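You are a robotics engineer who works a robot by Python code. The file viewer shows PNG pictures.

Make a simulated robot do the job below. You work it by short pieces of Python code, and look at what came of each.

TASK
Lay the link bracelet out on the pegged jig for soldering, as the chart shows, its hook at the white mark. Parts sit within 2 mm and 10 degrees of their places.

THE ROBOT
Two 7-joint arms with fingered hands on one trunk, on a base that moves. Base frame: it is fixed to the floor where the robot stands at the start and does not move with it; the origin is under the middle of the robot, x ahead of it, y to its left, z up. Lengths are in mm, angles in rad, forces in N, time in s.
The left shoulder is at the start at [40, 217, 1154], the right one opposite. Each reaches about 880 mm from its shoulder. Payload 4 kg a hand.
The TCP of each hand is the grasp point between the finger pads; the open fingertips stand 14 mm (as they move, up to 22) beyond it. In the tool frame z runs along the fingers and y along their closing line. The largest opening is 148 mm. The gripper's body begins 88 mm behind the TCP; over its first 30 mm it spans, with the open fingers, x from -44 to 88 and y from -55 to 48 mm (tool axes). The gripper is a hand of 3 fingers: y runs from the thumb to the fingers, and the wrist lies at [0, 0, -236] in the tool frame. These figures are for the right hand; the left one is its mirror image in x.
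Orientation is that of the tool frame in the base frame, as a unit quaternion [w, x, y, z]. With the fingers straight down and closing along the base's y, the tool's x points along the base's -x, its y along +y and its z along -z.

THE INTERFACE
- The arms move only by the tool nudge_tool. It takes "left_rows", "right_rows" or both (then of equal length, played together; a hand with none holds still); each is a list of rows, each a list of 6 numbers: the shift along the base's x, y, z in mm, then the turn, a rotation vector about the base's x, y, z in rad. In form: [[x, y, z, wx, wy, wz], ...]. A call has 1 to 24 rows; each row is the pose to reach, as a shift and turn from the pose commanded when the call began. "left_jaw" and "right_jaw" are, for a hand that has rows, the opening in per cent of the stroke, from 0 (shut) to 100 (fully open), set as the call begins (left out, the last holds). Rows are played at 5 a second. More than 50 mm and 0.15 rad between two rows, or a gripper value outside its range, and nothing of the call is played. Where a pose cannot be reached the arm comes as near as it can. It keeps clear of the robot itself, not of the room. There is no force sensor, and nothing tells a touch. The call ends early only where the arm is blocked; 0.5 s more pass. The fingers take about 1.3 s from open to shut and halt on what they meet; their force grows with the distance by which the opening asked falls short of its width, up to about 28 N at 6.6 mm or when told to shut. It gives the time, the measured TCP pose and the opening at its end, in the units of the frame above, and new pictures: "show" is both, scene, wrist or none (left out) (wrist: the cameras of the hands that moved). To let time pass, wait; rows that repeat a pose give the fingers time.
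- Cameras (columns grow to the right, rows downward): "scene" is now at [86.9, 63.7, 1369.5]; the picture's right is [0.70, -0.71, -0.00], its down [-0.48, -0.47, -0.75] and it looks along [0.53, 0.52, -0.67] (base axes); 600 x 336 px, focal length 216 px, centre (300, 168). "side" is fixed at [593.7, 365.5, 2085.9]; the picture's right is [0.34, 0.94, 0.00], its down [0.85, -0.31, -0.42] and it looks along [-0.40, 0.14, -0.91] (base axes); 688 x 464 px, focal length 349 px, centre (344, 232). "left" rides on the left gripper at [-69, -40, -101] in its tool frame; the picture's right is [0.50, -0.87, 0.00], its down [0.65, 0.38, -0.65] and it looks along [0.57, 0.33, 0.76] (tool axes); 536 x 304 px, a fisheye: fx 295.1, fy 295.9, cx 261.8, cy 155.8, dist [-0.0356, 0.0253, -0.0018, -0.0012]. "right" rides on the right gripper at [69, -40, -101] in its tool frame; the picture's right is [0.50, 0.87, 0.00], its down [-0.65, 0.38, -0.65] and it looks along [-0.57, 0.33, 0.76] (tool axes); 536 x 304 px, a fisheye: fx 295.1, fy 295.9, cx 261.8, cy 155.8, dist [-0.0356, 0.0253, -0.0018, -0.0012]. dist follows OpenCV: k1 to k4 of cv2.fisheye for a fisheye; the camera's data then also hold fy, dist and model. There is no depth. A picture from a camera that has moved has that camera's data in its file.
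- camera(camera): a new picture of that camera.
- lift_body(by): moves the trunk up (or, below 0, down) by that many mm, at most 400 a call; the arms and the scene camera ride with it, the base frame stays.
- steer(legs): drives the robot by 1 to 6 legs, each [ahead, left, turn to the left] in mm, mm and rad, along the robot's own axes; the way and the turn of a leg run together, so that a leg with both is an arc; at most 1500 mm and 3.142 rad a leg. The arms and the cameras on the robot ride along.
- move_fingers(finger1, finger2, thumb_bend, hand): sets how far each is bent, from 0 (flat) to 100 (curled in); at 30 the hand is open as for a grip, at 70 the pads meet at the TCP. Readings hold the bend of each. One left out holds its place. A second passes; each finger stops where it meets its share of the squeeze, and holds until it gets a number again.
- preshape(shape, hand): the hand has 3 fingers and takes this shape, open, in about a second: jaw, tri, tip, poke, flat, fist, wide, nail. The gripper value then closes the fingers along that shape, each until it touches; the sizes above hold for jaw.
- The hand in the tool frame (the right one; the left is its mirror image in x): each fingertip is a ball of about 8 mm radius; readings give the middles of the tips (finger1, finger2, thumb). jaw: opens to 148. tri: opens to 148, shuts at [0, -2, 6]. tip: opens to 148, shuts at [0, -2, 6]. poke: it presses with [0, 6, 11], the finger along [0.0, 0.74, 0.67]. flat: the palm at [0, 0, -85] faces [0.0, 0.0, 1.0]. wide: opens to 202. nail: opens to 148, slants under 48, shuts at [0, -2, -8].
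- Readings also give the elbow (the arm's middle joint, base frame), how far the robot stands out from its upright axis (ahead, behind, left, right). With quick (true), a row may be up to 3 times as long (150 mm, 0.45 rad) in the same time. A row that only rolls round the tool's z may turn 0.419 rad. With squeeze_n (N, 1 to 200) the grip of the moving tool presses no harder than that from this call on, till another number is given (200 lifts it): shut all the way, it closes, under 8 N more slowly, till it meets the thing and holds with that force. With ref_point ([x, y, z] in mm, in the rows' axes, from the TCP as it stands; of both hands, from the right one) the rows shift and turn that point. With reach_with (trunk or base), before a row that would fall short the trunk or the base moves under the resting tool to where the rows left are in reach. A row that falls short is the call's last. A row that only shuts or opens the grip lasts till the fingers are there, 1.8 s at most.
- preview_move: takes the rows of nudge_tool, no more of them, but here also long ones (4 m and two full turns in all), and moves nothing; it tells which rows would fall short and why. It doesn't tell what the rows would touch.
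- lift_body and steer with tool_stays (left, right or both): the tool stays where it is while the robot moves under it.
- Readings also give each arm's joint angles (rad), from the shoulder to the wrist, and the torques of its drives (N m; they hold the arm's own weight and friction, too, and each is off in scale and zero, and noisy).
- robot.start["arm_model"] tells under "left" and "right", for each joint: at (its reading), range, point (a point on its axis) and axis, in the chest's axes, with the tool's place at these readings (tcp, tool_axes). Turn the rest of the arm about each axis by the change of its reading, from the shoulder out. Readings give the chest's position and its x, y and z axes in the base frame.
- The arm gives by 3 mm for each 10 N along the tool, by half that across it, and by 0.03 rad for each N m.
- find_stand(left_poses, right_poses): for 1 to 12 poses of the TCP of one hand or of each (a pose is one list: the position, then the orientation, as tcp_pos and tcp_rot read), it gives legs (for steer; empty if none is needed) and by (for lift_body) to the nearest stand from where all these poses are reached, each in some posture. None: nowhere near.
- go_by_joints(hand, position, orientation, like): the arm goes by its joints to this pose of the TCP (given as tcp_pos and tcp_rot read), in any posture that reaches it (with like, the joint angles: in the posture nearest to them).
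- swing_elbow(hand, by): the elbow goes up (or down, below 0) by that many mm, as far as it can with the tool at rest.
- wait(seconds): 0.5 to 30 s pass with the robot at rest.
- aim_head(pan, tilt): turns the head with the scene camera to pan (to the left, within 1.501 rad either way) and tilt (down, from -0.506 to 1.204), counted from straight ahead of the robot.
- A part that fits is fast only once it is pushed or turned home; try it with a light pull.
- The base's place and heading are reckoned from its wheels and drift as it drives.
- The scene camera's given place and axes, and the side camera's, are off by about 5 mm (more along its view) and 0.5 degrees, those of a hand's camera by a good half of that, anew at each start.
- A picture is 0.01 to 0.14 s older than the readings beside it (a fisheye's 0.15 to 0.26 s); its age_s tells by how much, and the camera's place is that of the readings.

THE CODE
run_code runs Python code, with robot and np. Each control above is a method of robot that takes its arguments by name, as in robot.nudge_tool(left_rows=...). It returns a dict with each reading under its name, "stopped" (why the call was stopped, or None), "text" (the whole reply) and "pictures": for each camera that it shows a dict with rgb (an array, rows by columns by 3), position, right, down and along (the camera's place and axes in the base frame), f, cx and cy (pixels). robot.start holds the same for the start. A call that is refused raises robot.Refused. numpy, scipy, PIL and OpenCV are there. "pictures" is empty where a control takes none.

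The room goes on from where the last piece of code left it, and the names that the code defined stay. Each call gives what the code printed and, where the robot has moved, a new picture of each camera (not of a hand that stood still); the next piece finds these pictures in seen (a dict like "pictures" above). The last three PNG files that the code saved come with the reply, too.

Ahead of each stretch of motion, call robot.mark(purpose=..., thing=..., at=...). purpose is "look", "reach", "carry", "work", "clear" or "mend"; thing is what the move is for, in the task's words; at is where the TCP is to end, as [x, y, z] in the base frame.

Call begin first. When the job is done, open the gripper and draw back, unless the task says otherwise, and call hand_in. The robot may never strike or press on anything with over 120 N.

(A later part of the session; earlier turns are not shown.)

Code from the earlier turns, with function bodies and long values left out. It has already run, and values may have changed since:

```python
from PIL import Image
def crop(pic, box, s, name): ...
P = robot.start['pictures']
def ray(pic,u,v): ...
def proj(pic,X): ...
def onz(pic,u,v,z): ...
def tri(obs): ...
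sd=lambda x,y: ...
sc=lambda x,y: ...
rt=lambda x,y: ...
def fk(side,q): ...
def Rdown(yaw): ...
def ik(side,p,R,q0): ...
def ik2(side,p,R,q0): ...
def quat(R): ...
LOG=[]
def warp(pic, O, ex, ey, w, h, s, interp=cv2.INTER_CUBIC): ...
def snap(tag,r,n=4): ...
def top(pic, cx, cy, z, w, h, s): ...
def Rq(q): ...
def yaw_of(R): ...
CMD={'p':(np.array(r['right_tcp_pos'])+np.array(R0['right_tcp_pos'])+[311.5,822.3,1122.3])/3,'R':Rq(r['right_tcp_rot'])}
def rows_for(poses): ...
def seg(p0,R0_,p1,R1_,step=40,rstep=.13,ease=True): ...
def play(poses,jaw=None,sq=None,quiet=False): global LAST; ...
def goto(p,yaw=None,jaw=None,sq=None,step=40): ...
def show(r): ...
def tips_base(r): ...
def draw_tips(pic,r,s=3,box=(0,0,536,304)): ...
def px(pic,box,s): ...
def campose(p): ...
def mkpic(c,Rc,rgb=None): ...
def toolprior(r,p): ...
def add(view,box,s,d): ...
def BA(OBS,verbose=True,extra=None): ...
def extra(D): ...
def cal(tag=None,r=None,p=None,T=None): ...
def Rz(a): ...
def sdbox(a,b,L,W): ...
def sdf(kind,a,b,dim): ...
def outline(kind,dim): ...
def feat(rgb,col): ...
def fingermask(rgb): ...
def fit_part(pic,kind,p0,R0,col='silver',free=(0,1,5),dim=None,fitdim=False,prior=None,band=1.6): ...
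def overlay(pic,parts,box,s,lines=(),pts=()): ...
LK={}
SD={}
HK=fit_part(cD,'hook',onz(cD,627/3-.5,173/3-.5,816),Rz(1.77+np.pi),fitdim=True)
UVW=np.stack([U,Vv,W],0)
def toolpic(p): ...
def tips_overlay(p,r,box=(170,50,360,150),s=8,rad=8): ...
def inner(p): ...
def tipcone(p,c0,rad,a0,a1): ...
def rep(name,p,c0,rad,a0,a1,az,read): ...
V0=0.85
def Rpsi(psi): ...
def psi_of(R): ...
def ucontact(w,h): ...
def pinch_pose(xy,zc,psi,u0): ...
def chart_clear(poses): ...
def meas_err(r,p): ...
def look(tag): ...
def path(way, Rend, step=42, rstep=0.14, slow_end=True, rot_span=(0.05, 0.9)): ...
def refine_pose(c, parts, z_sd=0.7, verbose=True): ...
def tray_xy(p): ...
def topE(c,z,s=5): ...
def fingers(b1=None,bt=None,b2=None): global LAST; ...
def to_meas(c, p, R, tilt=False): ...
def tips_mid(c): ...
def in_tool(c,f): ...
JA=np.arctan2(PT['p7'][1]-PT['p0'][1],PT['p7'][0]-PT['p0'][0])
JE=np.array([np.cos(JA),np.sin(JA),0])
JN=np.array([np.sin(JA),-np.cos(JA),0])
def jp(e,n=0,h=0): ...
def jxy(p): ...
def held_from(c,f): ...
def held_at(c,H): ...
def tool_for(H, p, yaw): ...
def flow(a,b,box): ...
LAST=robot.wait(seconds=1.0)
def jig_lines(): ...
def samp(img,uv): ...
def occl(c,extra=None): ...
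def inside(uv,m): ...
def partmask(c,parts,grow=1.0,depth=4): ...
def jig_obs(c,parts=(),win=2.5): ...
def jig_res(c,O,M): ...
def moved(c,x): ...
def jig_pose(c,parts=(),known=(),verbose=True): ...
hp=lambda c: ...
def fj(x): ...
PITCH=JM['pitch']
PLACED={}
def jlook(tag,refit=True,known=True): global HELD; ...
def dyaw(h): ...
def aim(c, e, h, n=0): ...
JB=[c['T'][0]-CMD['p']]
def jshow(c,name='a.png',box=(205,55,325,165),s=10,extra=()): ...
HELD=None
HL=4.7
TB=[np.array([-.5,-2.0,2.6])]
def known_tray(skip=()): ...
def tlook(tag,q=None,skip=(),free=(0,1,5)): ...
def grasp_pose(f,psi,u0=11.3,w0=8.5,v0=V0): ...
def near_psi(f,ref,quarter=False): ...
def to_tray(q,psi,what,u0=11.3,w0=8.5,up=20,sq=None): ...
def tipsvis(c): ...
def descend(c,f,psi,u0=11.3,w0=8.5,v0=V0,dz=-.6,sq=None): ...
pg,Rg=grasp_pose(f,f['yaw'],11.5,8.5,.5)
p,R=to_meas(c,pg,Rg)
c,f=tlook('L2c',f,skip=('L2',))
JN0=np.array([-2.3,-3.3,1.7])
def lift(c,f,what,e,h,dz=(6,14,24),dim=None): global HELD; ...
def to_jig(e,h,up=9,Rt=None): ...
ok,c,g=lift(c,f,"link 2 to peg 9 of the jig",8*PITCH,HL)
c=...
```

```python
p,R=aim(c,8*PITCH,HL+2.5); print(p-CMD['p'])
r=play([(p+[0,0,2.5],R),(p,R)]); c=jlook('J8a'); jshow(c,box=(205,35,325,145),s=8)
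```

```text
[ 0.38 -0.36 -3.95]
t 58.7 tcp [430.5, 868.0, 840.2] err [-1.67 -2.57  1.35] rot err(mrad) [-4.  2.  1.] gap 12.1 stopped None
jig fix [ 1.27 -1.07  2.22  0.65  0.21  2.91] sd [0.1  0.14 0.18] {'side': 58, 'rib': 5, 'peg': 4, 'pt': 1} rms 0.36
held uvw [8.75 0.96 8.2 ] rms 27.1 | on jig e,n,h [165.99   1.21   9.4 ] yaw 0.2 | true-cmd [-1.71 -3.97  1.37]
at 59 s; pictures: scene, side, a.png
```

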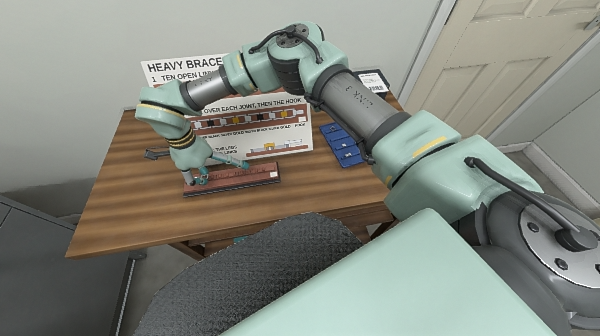

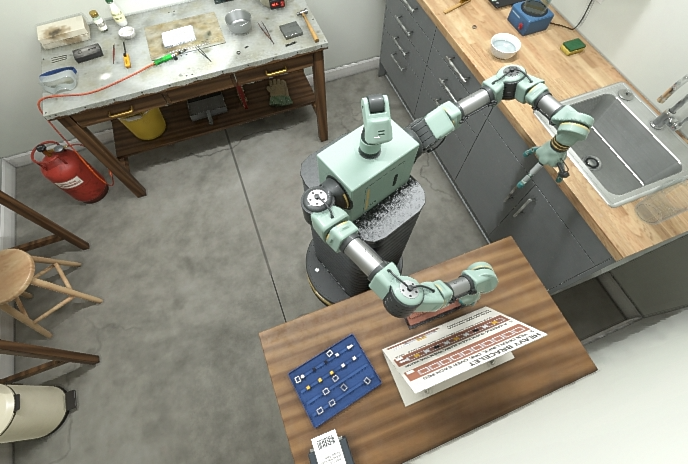

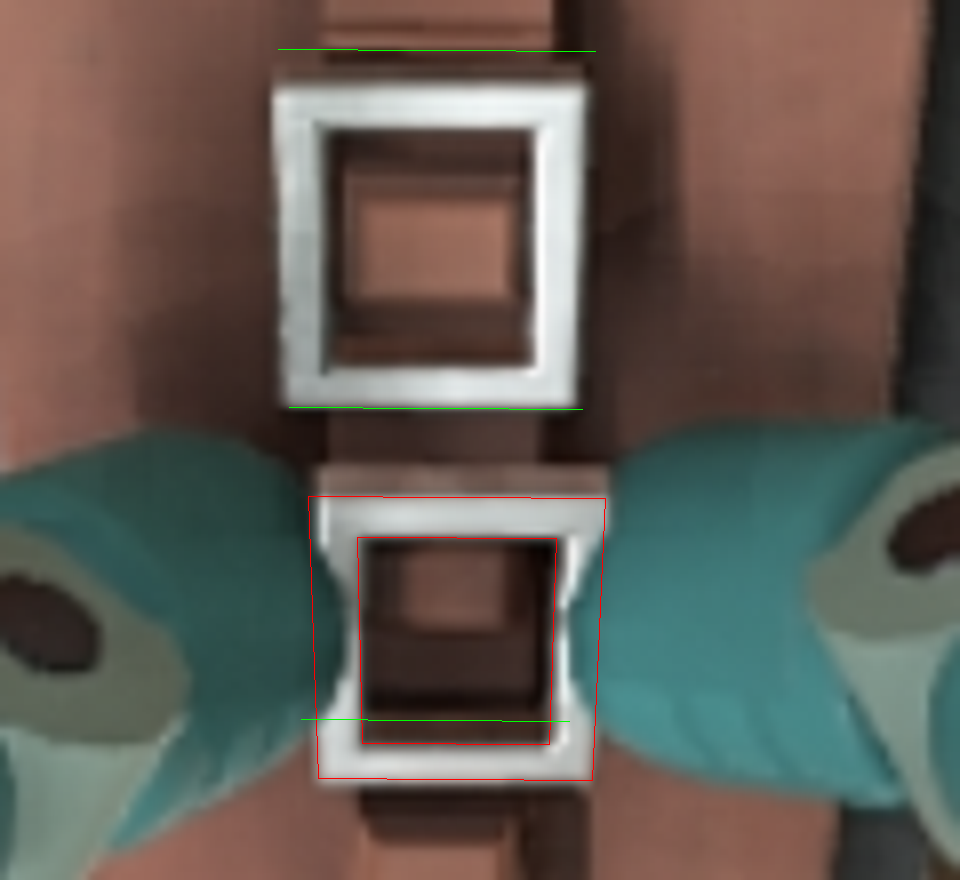

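```python
JN0=np.array([-2.0,-3.7,1.5])
def aim2(c,e,h,n=0,trust=.5):
    p,R=aim(c,e,h,n); off=c['T'][0]-c['cmd'][0]
    return p+(1-trust)*(off-JN0),R
p,R=aim2(c,8*PITCH,HL); print(p-CMD['p'])
r=play([(p+[0,0,3.5],R),(p+[0,0,1.5],R),(p,R)]); c=jlook('J8b'); jshow(c,box=(205,35,325,145),s=8)
```

```text
[-1.12  0.98 -4.76]
t 59.5 tcp [429.9, 871.0, 834.7] err [-1.15 -0.54  0.61] rot err(mrad) [-4.  2.  4.] gap 12.1 stopped None
jig fix [-0.25 -0.29  0.32  1.65  0.08  1.86] sd [0.11 0.2  0.18] {'side': 58, 'rib': 4, 'peg': 5, 'pt': 0} rms 0.46
held uvw [8.77 0.98 8.2 ] rms 25.2 | on jig e,n,h [166.75  -0.12   4.96] yaw 0.3 | true-cmd [-1.96 -4.25  1.69]
at 59 s; pictures: scene, right, side, a.png
```

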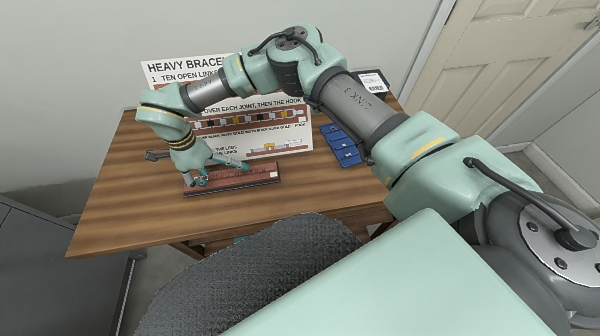

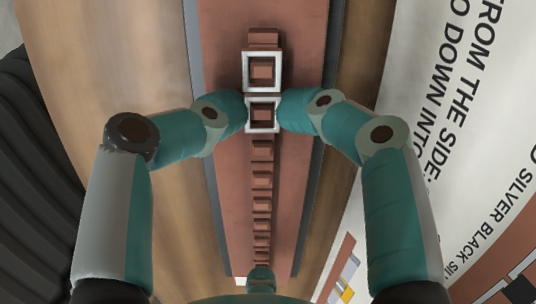

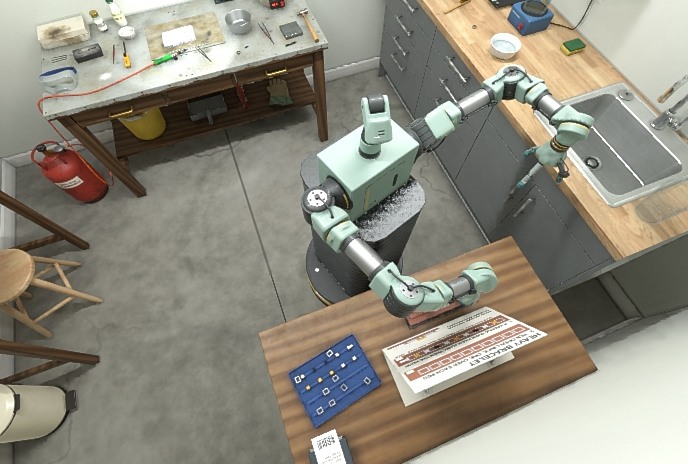

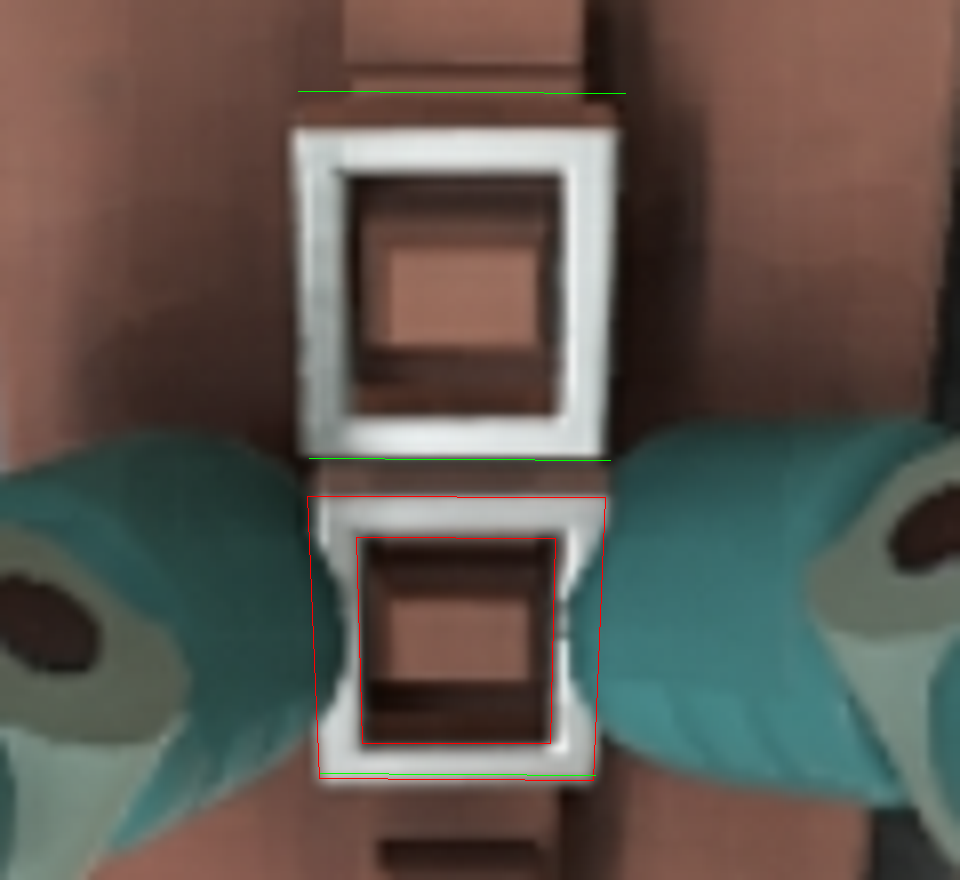

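```python
def release(key,e,what,b=(63,63),h=None,show=True):
    global HELD
    q=held_at(CUR[0],HELD); robot.mark(purpose="clear", thing=what, at=[float(v) for v in CUR[0]['T'][0]+[0,0,30]])
    fingers(*b); HELD=None; PLACED[key]=dict(q,kind='x')|{'dim':q['dim']}
    c=jlook('rel'); h=HL if h is None else h
    f=fit_part(c,q['kind'],jp(jxy(q['p'])[0],0,h),Rz(np.arctan2(q['R'][1,0],q['R'][0,0])),col=q.get('col','silver')); f['col']=q.get('col','silver')
    f6=fit_part(c,q['kind'],f['p'],f['R'],col=f['col'],free=(0,1,2,3,4,5))
    print('lies at',jxy(f['p'])-[e,0,0],'yaw',round(dyaw(f),1),'rms',round(f['rms'],1),'| 6dof',jxy(f6['p'])-[e,0,0],'normal e,n',np.array([f6['R'][:,2]@JE,f6['R'][:,2]@JN]),tipsvis(c))
    PLACED[key]=f
    if show: jshow(c,box=(205,35,325,145),s=8,extra=[f])
    return c,f
CUR=[c]
c,f=release('L8',8*PITCH,"link 2 on its peg")
```

```text
t 60.8 bend [64.0, 2.0, 63.0] gap 17.0 f1 [ 8.68 15.17  7.2 ] th [  9.13 -16.21   4.9 ] None
jig fix [ 0.32  1.68 -0.67  0.26 -0.04  2.65] sd [0.1  0.18 0.18] {'side': 61, 'rib': 4, 'peg': 5, 'pt': 0} rms 0.43
lies at [ 0.38 -0.39  4.7 ] yaw 0.5 rms 22.8 | 6dof [ 6.06 -0.22  9.79] normal e,n [0.43 0.31] [(240, 108.5), (283, 107.0)]
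at 61 s; pictures: scene, right, side, a.png
```

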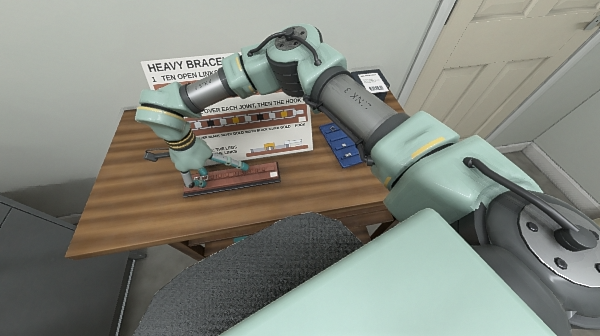

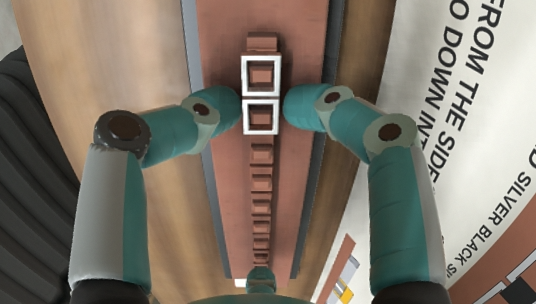

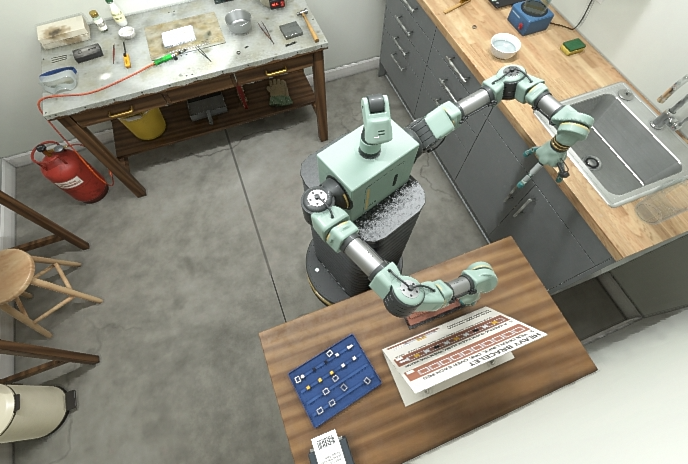

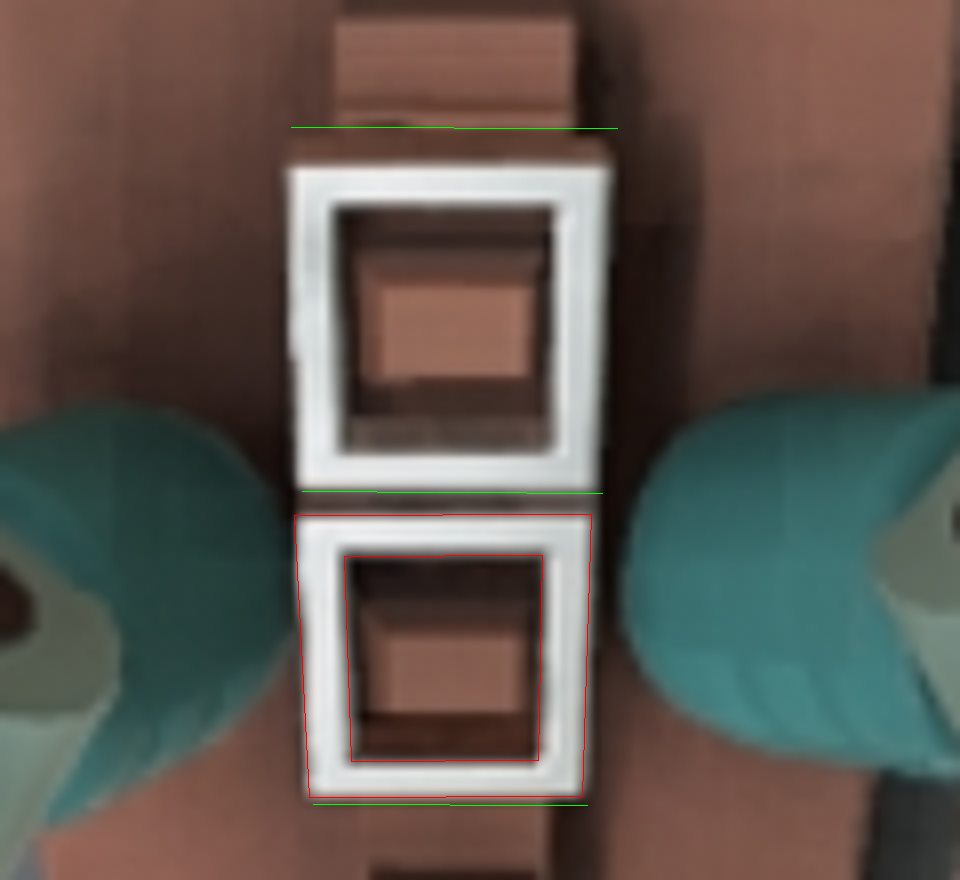

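```python
TN0=np.array([-1.0,-1.3,2.6])
def to_tray(q,psi,what,u0=11.5,w0=8.3,up=18,sq=None,v0=.6):
    pg,Rg=grasp_pose(q,psi,u0,w0,v0); pre=[]; p0,R0_=CMD['p'].copy(),CMD['R']
    if p0[1]>560 and p0[2]<850:
        pre=[(p0+[0,0,a],R0_) for a in (1,6,15)]; CMD['p']=pre[-1][0]
    way=[]
    if p0[1]>560:
        way+=[[p0[0]+1,p0[1]-12,866]]
        if pg[0]>455: way+=[[450,505,868]]
    d=pg[:2]-np.array(way[-1][:2] if way else p0[:2]); d=d/np.linalg.norm(d)*min(14,np.linalg.norm(d)/2)
    pc=pg-TN0; way+=[pc+[-d[0],-d[1],up+24],pc+[0,0,up+13],pc+[0,0,up+6]]
    ps=pre+path(way,Rg,step=48,rot_span=(.03,.85))+[(pc+[0,0,up+2],Rg),(pc+[0,0,up],Rg)]; CMD['p']=p0
    cl=chart_clear(ps+[(pg,Rg)]); print(len(ps),'rows, chart clear',round(cl)); assert cl>10
    robot.mark(purpose="reach", thing=what, at=[float(v) for v in pg]); TB[0]=TN0.copy()
    if len(ps)>24:
        play(ps[:3],quiet=True); ps=ps[3:]
    return play(ps,sq=sq)
def descend(c,f,psi,u0=11.5,w0=8.3,v0=.6,sq=None,trust=.25):
    pg,Rg=grasp_pose(f,psi,u0,w0,v0); p,R=to_meas(c,pg,Rg); p=p+(1-trust)*(c['T'][0]-c['cmd'][0]-TN0); H=CMD['p'][2]-p[2]; print('step',p-CMD['p'])
    return play([(p+[0,0,H*.7],R),(p+[0,0,H*.4],R),(p+[0,0,H*.15],R),(p+[0,0,H*.04],R),(p,R)],sq=sq)
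q=LK['L6']; to_tray(q,q['yaw'],"link 3 in the tray")
c,f=tlook('L6h',q); print(tipsvis(c),LAST['right_bend'])
a=overlay(c,[f],(200,50,330,150),6)
t=tipsvis(c)
if t[1][0]-t[0][0]>=44 and abs(t[1][0]+t[0][0]-521)<8:
    descend(c,f,f['yaw']); c,f=tlook('L6g',f); print(tipsvis(c))
Image.fromarray(np.hstack([np.array(a),np.array(overlay(c,[f],(200,50,330,150),6))])).save('a.png')
```

```text
20 rows, chart clear 30
t 65.7 tcp [566.9, 311.3, 839.0] err [ 0.13 -1.49  2.4 ] rot err(mrad) [-2. -4. -3.] gap 21.4 stopped None
pose fix [ 0.46  1.13  0.53 -0.51 -0.99 -0.55] n 2 rms px 0.12
part [564.06 322.8  812.9 ] moved [ 0.03 -0.07  0.  ] in tool [10.65 -0.81 26.6 ] 0.2 rms 19.5 true-cmd [ 0.11 -0.18  2.94]
[(237, 105.0), (286, 107.0)] [63.0, 2.0, 63.0]
step [ -0.27  -0.35 -18.08]
t 67.1 tcp [566.4, 310.2, 817.6] err [-0.1  -2.24 -0.92] rot err(mrad) [-2. -4. -6.] gap 21.4 stopped None
pose fix [-0.75  0.87  0.83  0.78  0.72  2.19] n 3 rms px 0.16
part [563.93 322.79 812.9 ] moved [-0.14 -0.01  0.  ] in tool [10.42  0.13  8.42] -0.2 rms 20.2 true-cmd [-0.64  0.14  2.83]
[(238, 105.0), (285, 106.5)]
at 67 s; pictures: scene, right, side, a.png
```

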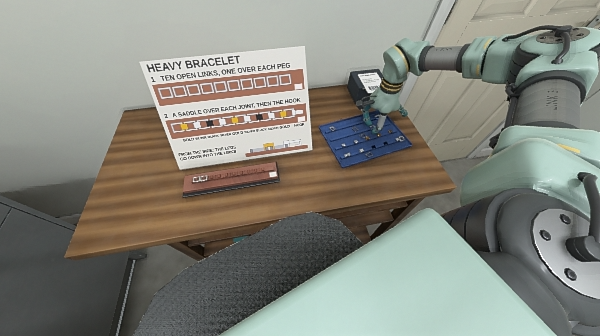

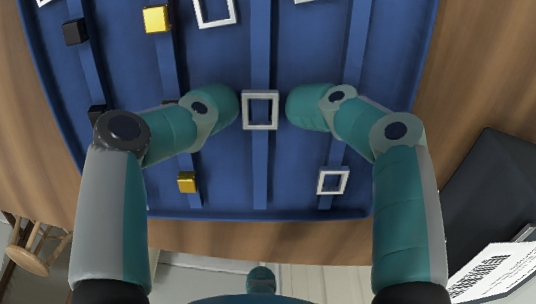

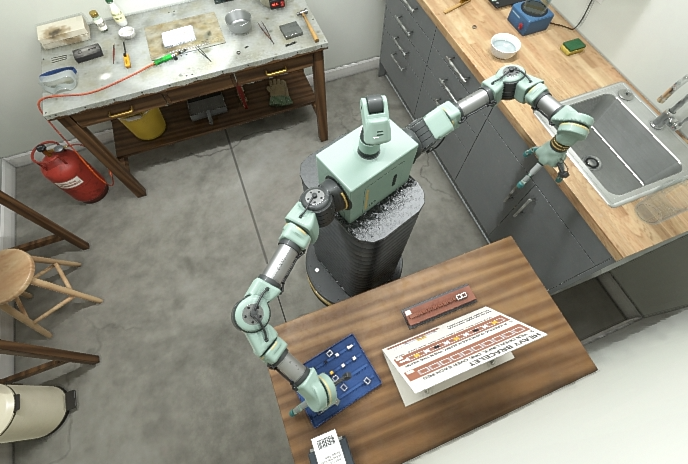

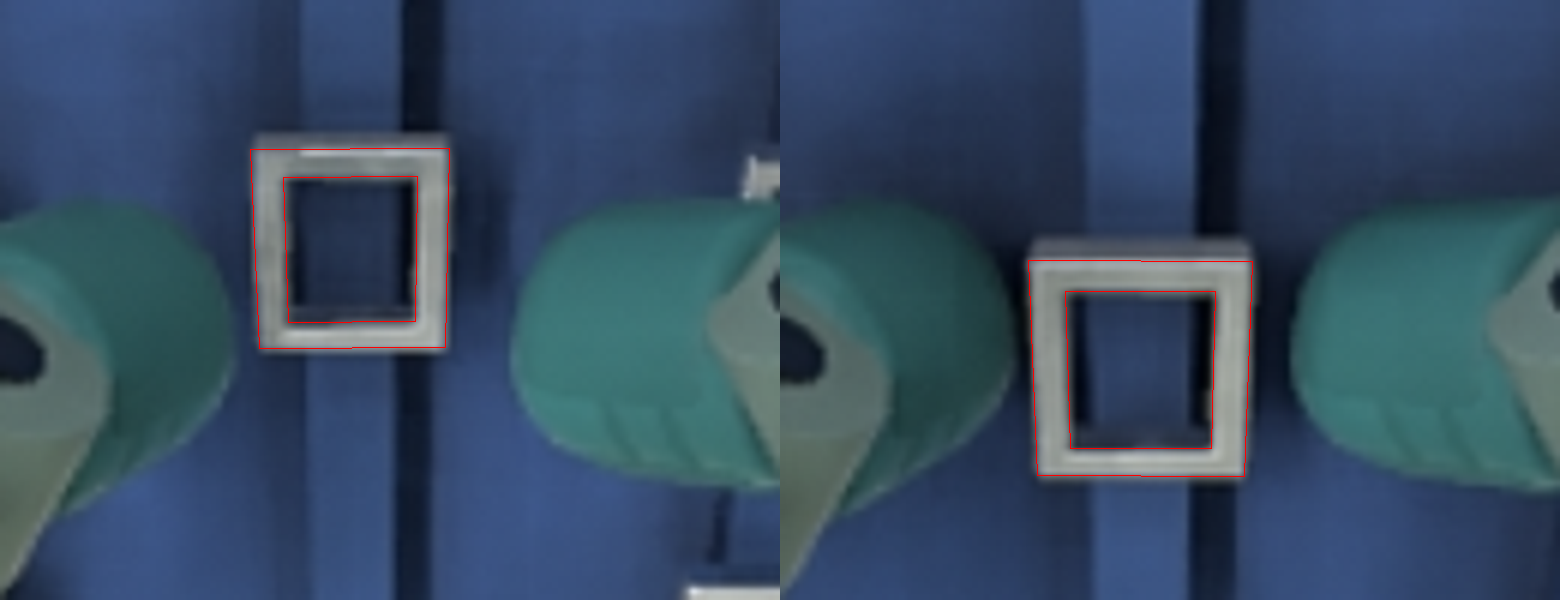

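```python
def to_jig(e,h,up=8,Rt=None):
    pt,Rt_=tool_for(HELD,jp(e,0,h),JA) if Rt is None else Rt
    pt=pt-JN0; P0=CMD['p']; way=[]
    d=np.array([450,505])-P0[:2]; way+=[[*(P0[:2]+d/np.linalg.norm(d)*min(20,np.linalg.norm(d)/3)),864]]
    if P0[0]>460: way+=[[450,505,868]]
    way+=[pt+[0,-12,up+24],pt+[0,0,up+15],pt+[0,0,up+8]]
    ps=path(way,Rt_,step=48,rot_span=(.03,.85))+[(pt+[0,0,up+a],Rt_) for a in (4,1.5,0)]; cl=chart_clear(ps); print(len(ps),'rows, chart clear',round(cl)); assert cl>10
    JB[0]=JN0.copy()
    return play(ps)
def grab(key,f,b=66.0):
    fingers(b,b); c,g=tlook(key+'c',f,skip=(key,)); return c,g
def seat(c,e,h,trust=.6):
    p,R=aim2(c,e,h,trust=trust); H=CMD['p'][2]-p[2]; print('step',p-CMD['p'])
    play([(p+[0,0,H*a],R) for a in (.8,.55,.3,.1,0)]); CUR[0]=jlook('seat'); return CUR[0]
def two(a,b,name='a.png'): Image.fromarray(np.hstack([np.array(a),np.array(b)])).save(name)
def jim(c,extra=(),box=(205,45,325,145),s=6):
    return overlay(c,([held_at(c,HELD)] if HELD is not None else [])+list(extra),box,s)
c,f=grab('L6',f)
ok,c,g=lift(c,f,"link 3 to its peg",7*PITCH,HL)
if ok:
    del LK['L6']; to_jig(7*PITCH,HL); c=jlook('J7h'); a=jim(c)
    err=jxy(held_at(c,HELD)['p'])-[7*PITCH,0,0]
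    if np.abs(err[:2]).max()<2: c=seat(c,7*PITCH,HL)
    two(a,jim(c))
else: overlay(c,[g],(200,60,330,150),8).save('a.png')
```

```text
t 68.3 bend [66.0, 2.0, 65.0] gap 12.6 f1 [ 8.15 14.29  6.3 ] th [  7.2  -13.28   5.1 ] None
pose fix [-0.29  0.5   0.29  0.23  0.2   1.15] n 2 rms px 0.04
part [565.01 320.18 812.9 ] moved [ 1.09 -2.61  0.  ] in tool [7.85 0.8  7.76] -3.8 rms 19.7 true-cmd [-0.73 -0.09  2.16]
t 69.6 tcp [566.6, 311.7, 843.6] err [ 0.1  -0.74  1.08] rot err(mrad) [-2. -4. -6.] gap 12.7 stopped None
in hand [9.43 1.84 7.76] 9.4 before [7.85 0.8  7.76] rms 20.9 6dof [10.62  1.86  5.87] normal uv [0.02 0.05] [65.0, 2.0, 65.0]
17 rows, chart clear 31
t 74.0 tcp [429.2, 849.0, 844.3] err [-0.16 -1.18  2.74] rot err(mrad) [-1. -3.  4.] gap 12.4 stopped None
jig fix [-0.66 -0.52 -0.16  0.26  0.04  1.82] sd [0.13 0.21 0.2 ] {'side': 55, 'rib': 5, 'peg': 5, 'pt': 0} rms 0.47
held uvw [9.22 1.89 7.76] rms 30.6 | on jig e,n,h [145.54  -0.67  12.54] yaw 1.8 | true-cmd [-2.66 -4.22  1.34]
step [ 0.11  0.62 -7.91]
t 75.4 tcp [428.1, 848.5, 836.4] err [-1.37 -2.3   2.75] rot err(mrad) [-3. -4. -1.] gap 12.4 stopped None
jig fix [ 0.46 -0.81  0.75 -1.41 -0.41  3.23] sd [0.1  0.21 0.18] {'side': 55, 'rib': 4, 'peg': 4, 'pt': 0} rms 0.34
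held uvw [9.36 1.92 7.76] rms 38.5 | on jig e,n,h [145.31   0.25   5.36] yaw -1.3 | true-cmd [-2.2  -5.03  2.09]
at 75 s; pictures: scene, right, side, a.png
```

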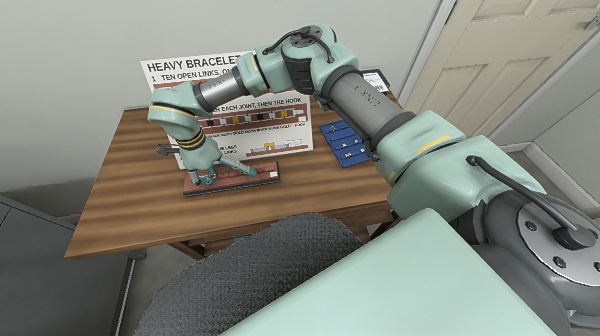

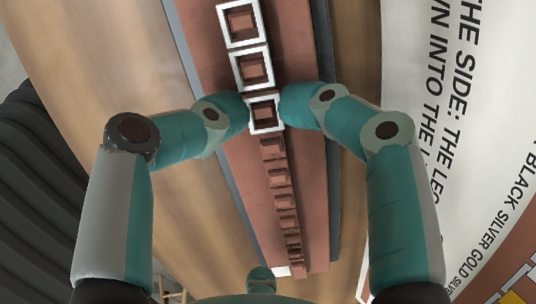

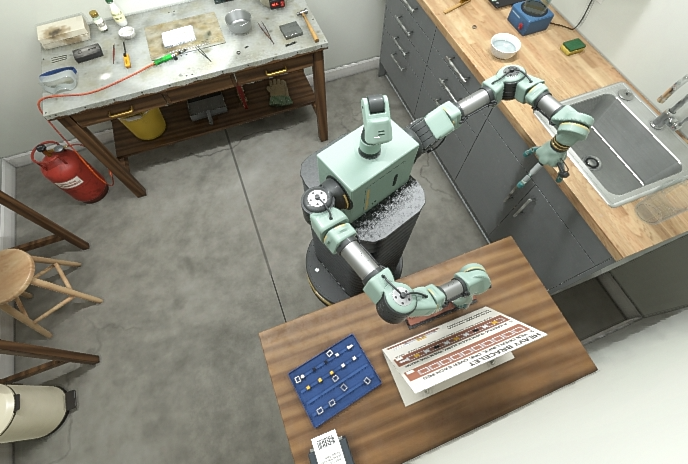

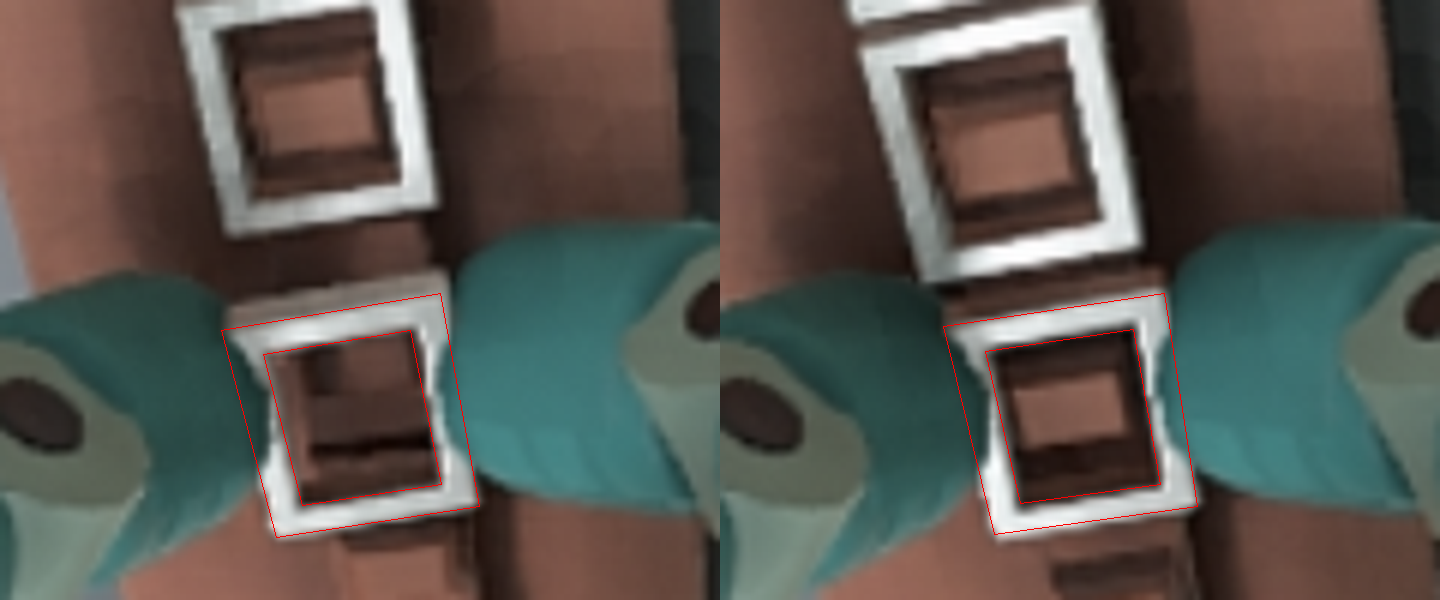

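```python
p,R=aim2(c,7*PITCH,HL,trust=.7); print(p-CMD['p'])
play([(p,CMD['R'])]); c=CUR[0]=jlook('seat2'); a=jim(c)
err=jxy(held_at(c,HELD)['p'])-[7*PITCH,0,HL]
if abs(err[0])<.7 and err[2]<1:
    c,f=release('L7',7*PITCH,"link 3 on its peg",show=False); two(a,jim(c,[f]))
else: a.save('a.png')
```

```text
[-0.13  0.44 -0.49]
t 76.2 tcp [428.4, 848.5, 835.4] err [-0.94 -2.74  2.23] rot err(mrad) [-2. -1. -1.] gap 12.4 stopped None
jig fix [ 0.11 -0.42 -1.08 -2.17 -0.46  2.75] sd [0.1  0.18 0.18] {'side': 56, 'rib': 4, 'peg': 5, 'pt': 0} rms 0.37
held uvw [9.12 1.81 7.76] rms 29.4 | on jig e,n,h [145.12   0.06   3.79] yaw 0.5 | true-cmd [-2.09 -5.45  1.01]
at 76 s; pictures: scene, side, a.png
```

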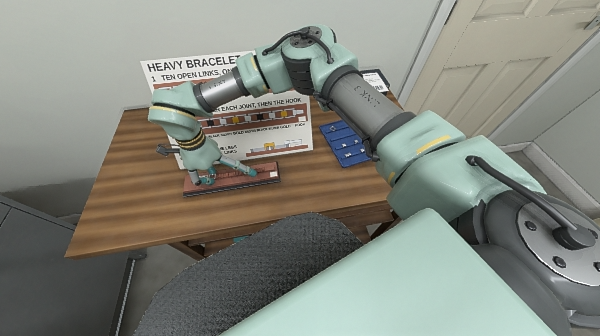

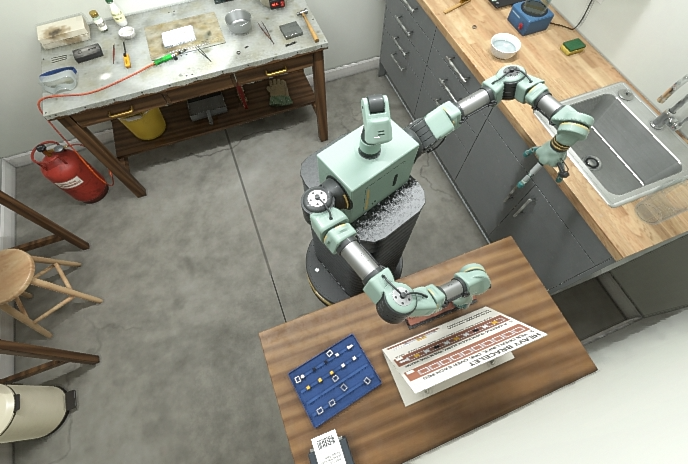

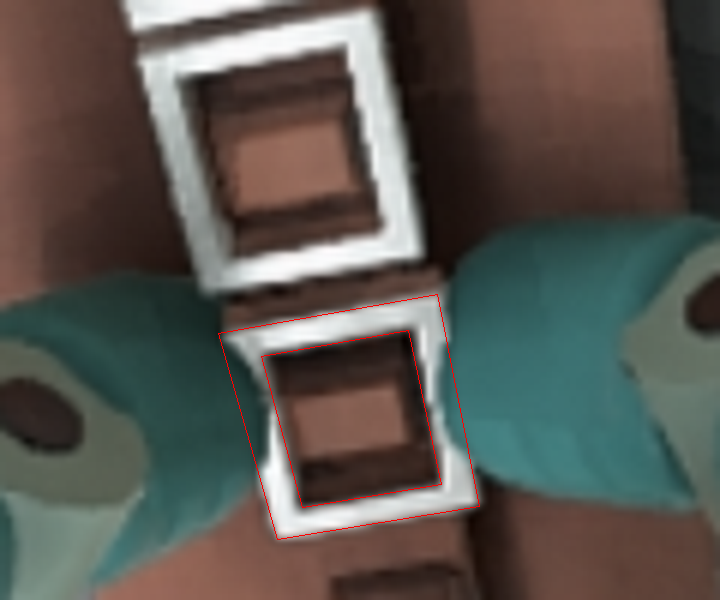

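```python
c,f=release('L7',7*PITCH,"link 3 on its peg")
```

```text
t 77.3 bend [64.0, 2.0, 63.0] gap 17.0 f1 [11.87 16.44  5.8 ] th [  9.   -15.59   4.9 ] None
jig fix [-0.41  0.5   0.07 -1.21 -0.2   2.72] sd [0.1  0.18 0.18] {'side': 56, 'rib': 4, 'peg': 5, 'pt': 0} rms 0.38
lies at [ 0.06 -0.43  4.7 ] yaw 0.2 rms 24.2 | 6dof [-0.21 -0.48  4.27] normal e,n [0.02 0.02] [(240, 110.0), (283, 101.5)]
at 77 s; pictures: scene, right, side, a.png
```

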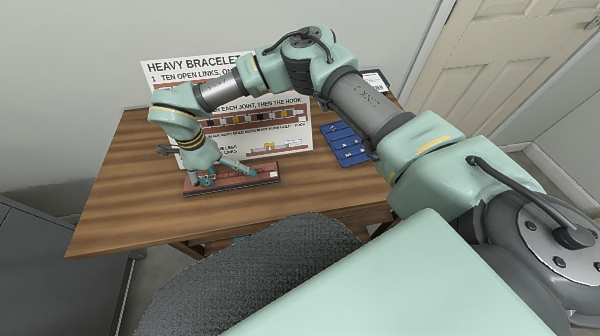

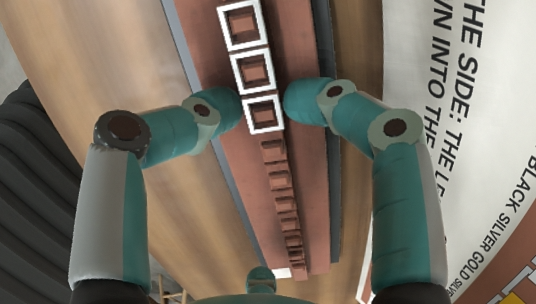

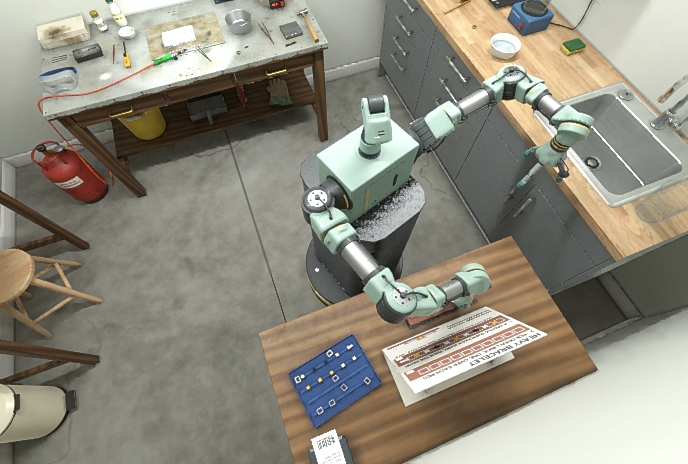

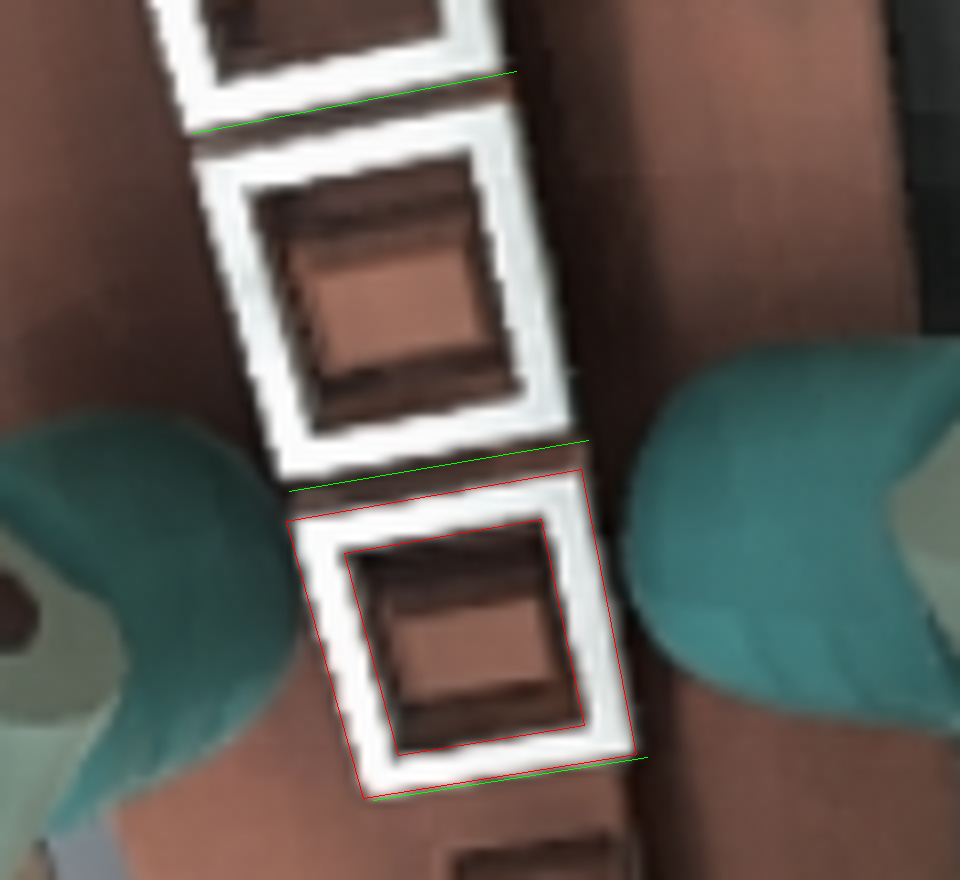

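```python
JN0=np.array([-2.2,-4.3,1.5]); TN0=np.array([-.8,-.6,2.6])
def fetch(key,what,psi=None,**kw):
    q=LK[key] if key in LK else (SD[key] if key in SD else HK)
    psi=q['yaw'] if psi is None else psi
    to_tray(q,psi,what,**kw); c,f=tlook(key+'h',q); t=tipsvis(c); print(t,LAST['right_bend'],(np.array(LAST['right_fingertips'])@UVW.T)[[0,2]].ravel())
    return c,f,t
def tim(c,f,box=(200,50,330,150),s=6): return overlay(c,[f],box,s)
c,f,t=fetch('L3',"link 4 in the tray"); a=tim(c,f)
if t[1][0]-t[0][0]>=44 and abs(t[1][0]+t[0][0]-521)<8 and abs(t[0][1]-t[1][1])<5:
    descend(c,f,f['yaw'],trust=.7); c,f=tlook('L3g',f); print(tipsvis(c))
two(a,tim(c,f))
```

```text
20 rows, chart clear 27
t 82.5 tcp [604.8, 317.9, 837.9] err [-0.53 -1.62  1.3 ] rot err(mrad) [-4. -5. -3.] gap 21.1 stopped None
pose fix [-1.19 -0.3   0.6  -0.69 -0.01 -0.  ] n 2 rms px 0.1
part [602.84 330.26 812.9 ] moved [ 0.02 -0.05  0.  ] in tool [12.07  1.65 26.27] 0.1 rms 12.0 true-cmd [-1.85 -1.33  2.61]
[(237, 106.0), (285, 105.0)] [63.0, 2.0, 63.0] [ 10.29  18.18   6.5   10.46 -18.32   5.6 ]
step [  0.74   0.46 -18.01]
t 83.7 tcp [607.0, 317.1, 821.2] err [ 0.94 -2.89  2.61] rot err(mrad) [-4. -5. -4.] gap 21.1 stopped None
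pose fix [ 0.11  0.31  0.83 -0.93 -0.19  0.71] n 2 rms px 0.13
part [602.87 330.25 812.9 ] moved [ 0.03 -0.01  0.  ] in tool [12.11  0.24  8.85] -0.2 rms 18.2 true-cmd [-1.09 -1.62  3.22]
[(238, 105.5), (284, 105.0)]
at 84 s; pictures: scene, right, side, a.png
```

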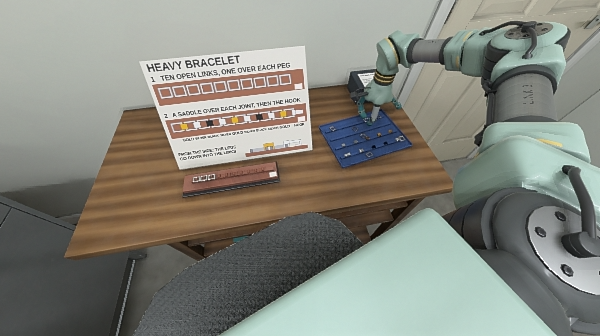

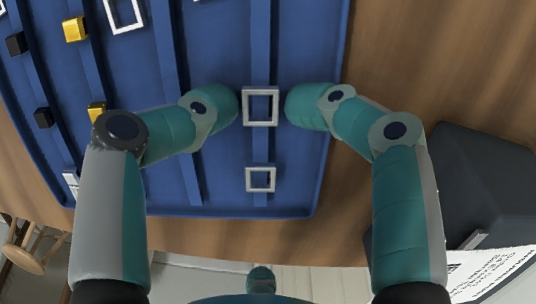

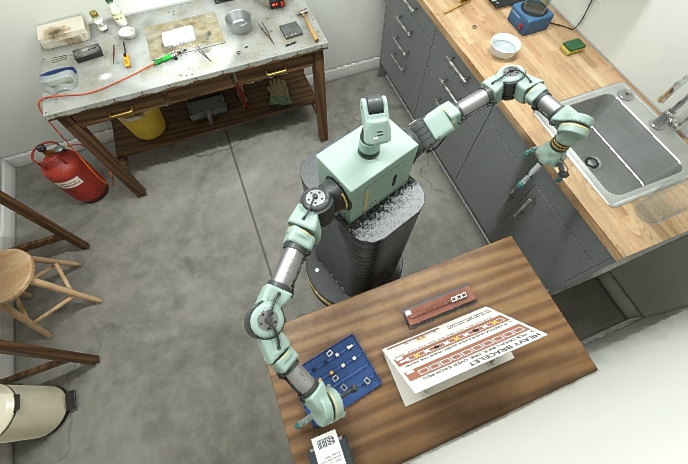

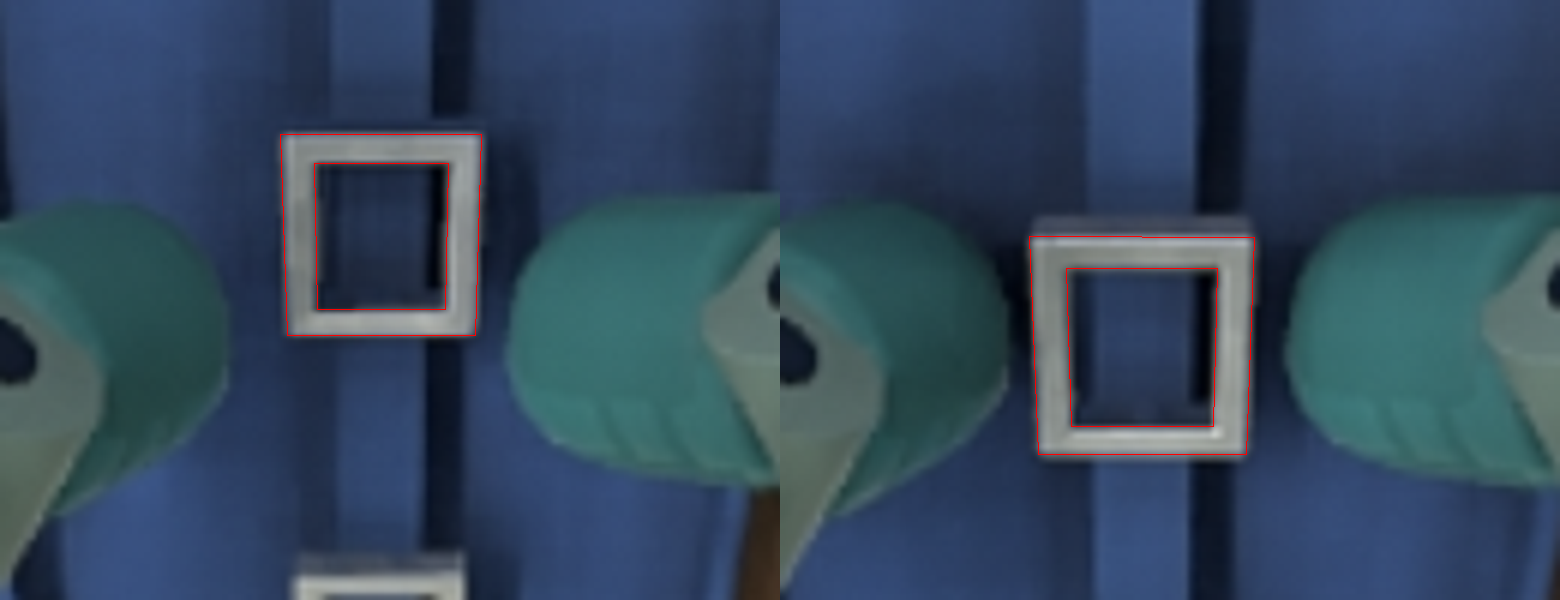

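```python
print('printer',[onz(P['scene'],190+x/6,50+y/6,801).round(0) for x,y in ((1190,775),(1030,690))])
def do_link(key,f,k,n,b=65.6):
    c,f=grab(key,f,b)
    ok,c,g=lift(c,f,f"link {n} to its peg",k*PITCH,HL)
    if not ok: tim(c,g).save('a.png'); return None
    del LK[key]; to_jig(k*PITCH,HL); c=jlook('hover'); a=jim(c)
    err=jxy(held_at(c,HELD)['p'])-[k*PITCH,0,0]
    if np.abs(err[:2]).max()>2.2: a.save('a.png'); return c
    c=seat(c,k*PITCH+.15,HL-.4,trust=.75); a=jim(c)
    err=jxy(held_at(c,HELD)['p'])-[k*PITCH,0,HL]
    if abs(err[0])<.75 and err[2]<.8:
        c,f=release('L%d'%k,k*PITCH,f"link {n} on its peg",show=False); two(a,jim(c,[f]))
    else: a.save('a.png'); print('NOT RELEASED')
    return c
c=do_link('L3',f,6,4)
```

```text
printer [array([727., 229., 801.]), array([727., 345., 801.])]
t 84.7 bend [65.0, 2.0, 65.0] gap 15.2 f1 [ 8.29 15.64  5.8 ] th [  9.22 -13.96   5.6 ] None
pose fix [ 0.06  0.59 -0.21  0.12  0.02  0.03] n 1 rms px 0.02
part [603.83 329.49 812.9 ] moved [ 0.96 -0.76  0.  ] in tool [10.79  0.81  7.96] -0.0 rms 16.0 true-cmd [-0.95 -1.21  2.3 ]
t 85.8 tcp [607.6, 317.2, 844.3] err [ 1.54 -2.79  1.71] rot err(mrad) [-4. -5. -4.] gap 14.7 stopped None
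in hand [11.5   1.01  7.95] 5.9 before [10.79  0.81  7.96] rms 18.4 6dof [11.65  1.04  7.72] normal uv [0.   0.04] [64.0, 2.0, 65.0]
17 rows, chart clear 29
t 89.7 tcp [430.4, 827.3, 844.5] err [-0.98 -0.3   2.75] rot err(mrad) [-5.  2. -3.] gap 14.6 stopped None
jig fix [-0.61  1.37  0.55 -0.39  0.11  1.98] sd [0.13 0.21 0.2 ] {'side': 51, 'rib': 5, 'peg': 5, 'pt': 0} rms 0.72
held uvw [11.45  1.11  7.95] rms 25.9 | on jig e,n,h [126.63  -0.48  13.18] yaw 1.0 | true-cmd [-2.81 -2.93  2.05]
step [ 0.16 -0.74 -8.75]
t 90.9 tcp [431.5, 826.3, 836.9] err [-0.04 -0.56  3.89] rot err(mrad) [-9. -0. -5.] gap 14.5 stopped None
jig fix [ 0.38 -0.71  0.37 -0.09 -0.21  2.68] sd [0.11 0.21 0.19] {'side': 51, 'rib': 4, 'peg': 4, 'pt': 0} rms 0.41
held uvw [10.57  1.08  7.96] rms 60.1 | on jig e,n,h [124.23   0.11   4.79] yaw -3.0 | true-cmd [-2.43 -3.64  2.42]
NOT RELEASED
at 91 s; pictures: scene, right, side, a.png
```

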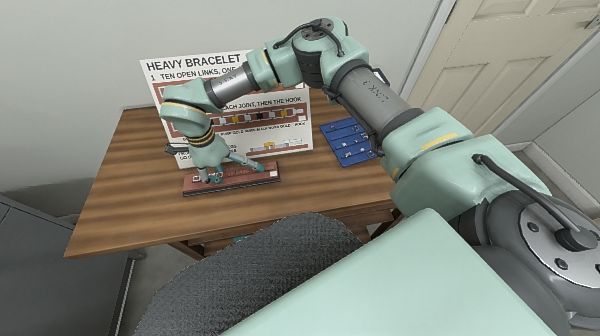

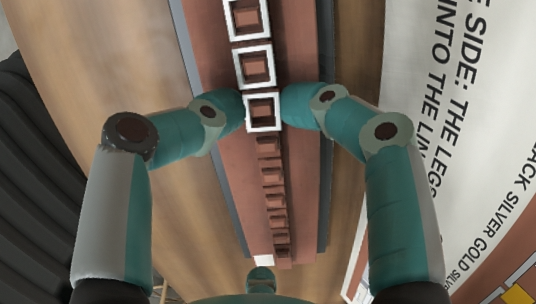

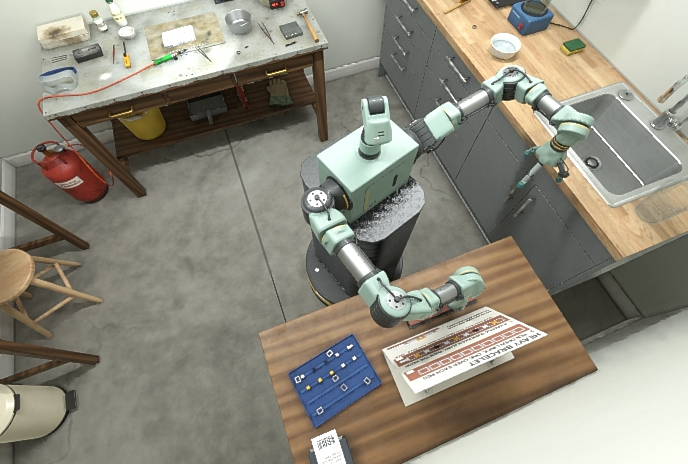

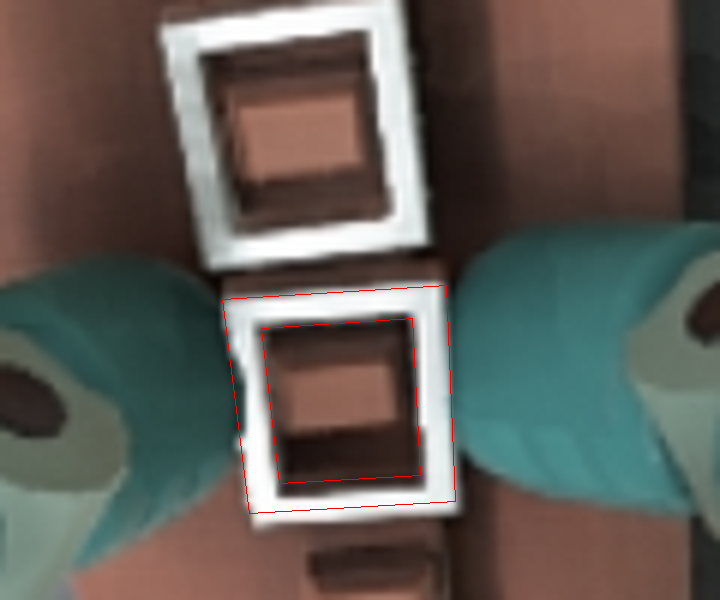

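```python
q=held_at(c,HELD)
def fit6(c,q,skip=()):
    c2=dict(c); rgb=c['rgb'].copy(); m=partmask(c,[z for k,z in PLACED.items() if k not in skip],.6,0)&~partmask(c,[q],0,0); rgb[m]=(40,120,110); c2['rgb']=rgb
    return fit_part(c2,q['kind'],q['p'],q['R'],col=q.get('col','silver'),free=(0,1,2,3,4,5))
g=fit6(c,q); print(jxy(g['p'])-[6*PITCH,0,0],dyaw(g),g['rms'],'normal e,n',g['R'][:,2]@JE,g['R'][:,2]@JN,UVW@held_from(c,g)['p'])
hov=cal(LOG[-2][0]); print(LOG[-2][0])
two(overlay(hov,[],(225,75,300,145),10),overlay(c,[g],(225,75,300,145),10))
```

```text
[0.06 0.28 7.24] -2.6619540996919397 24.600858858886443 normal e,n 0.09886335855180549 0.04245180565153814 [11.74  1.1   5.5 ]
38hover
at 91 s; pictures: a.png
```

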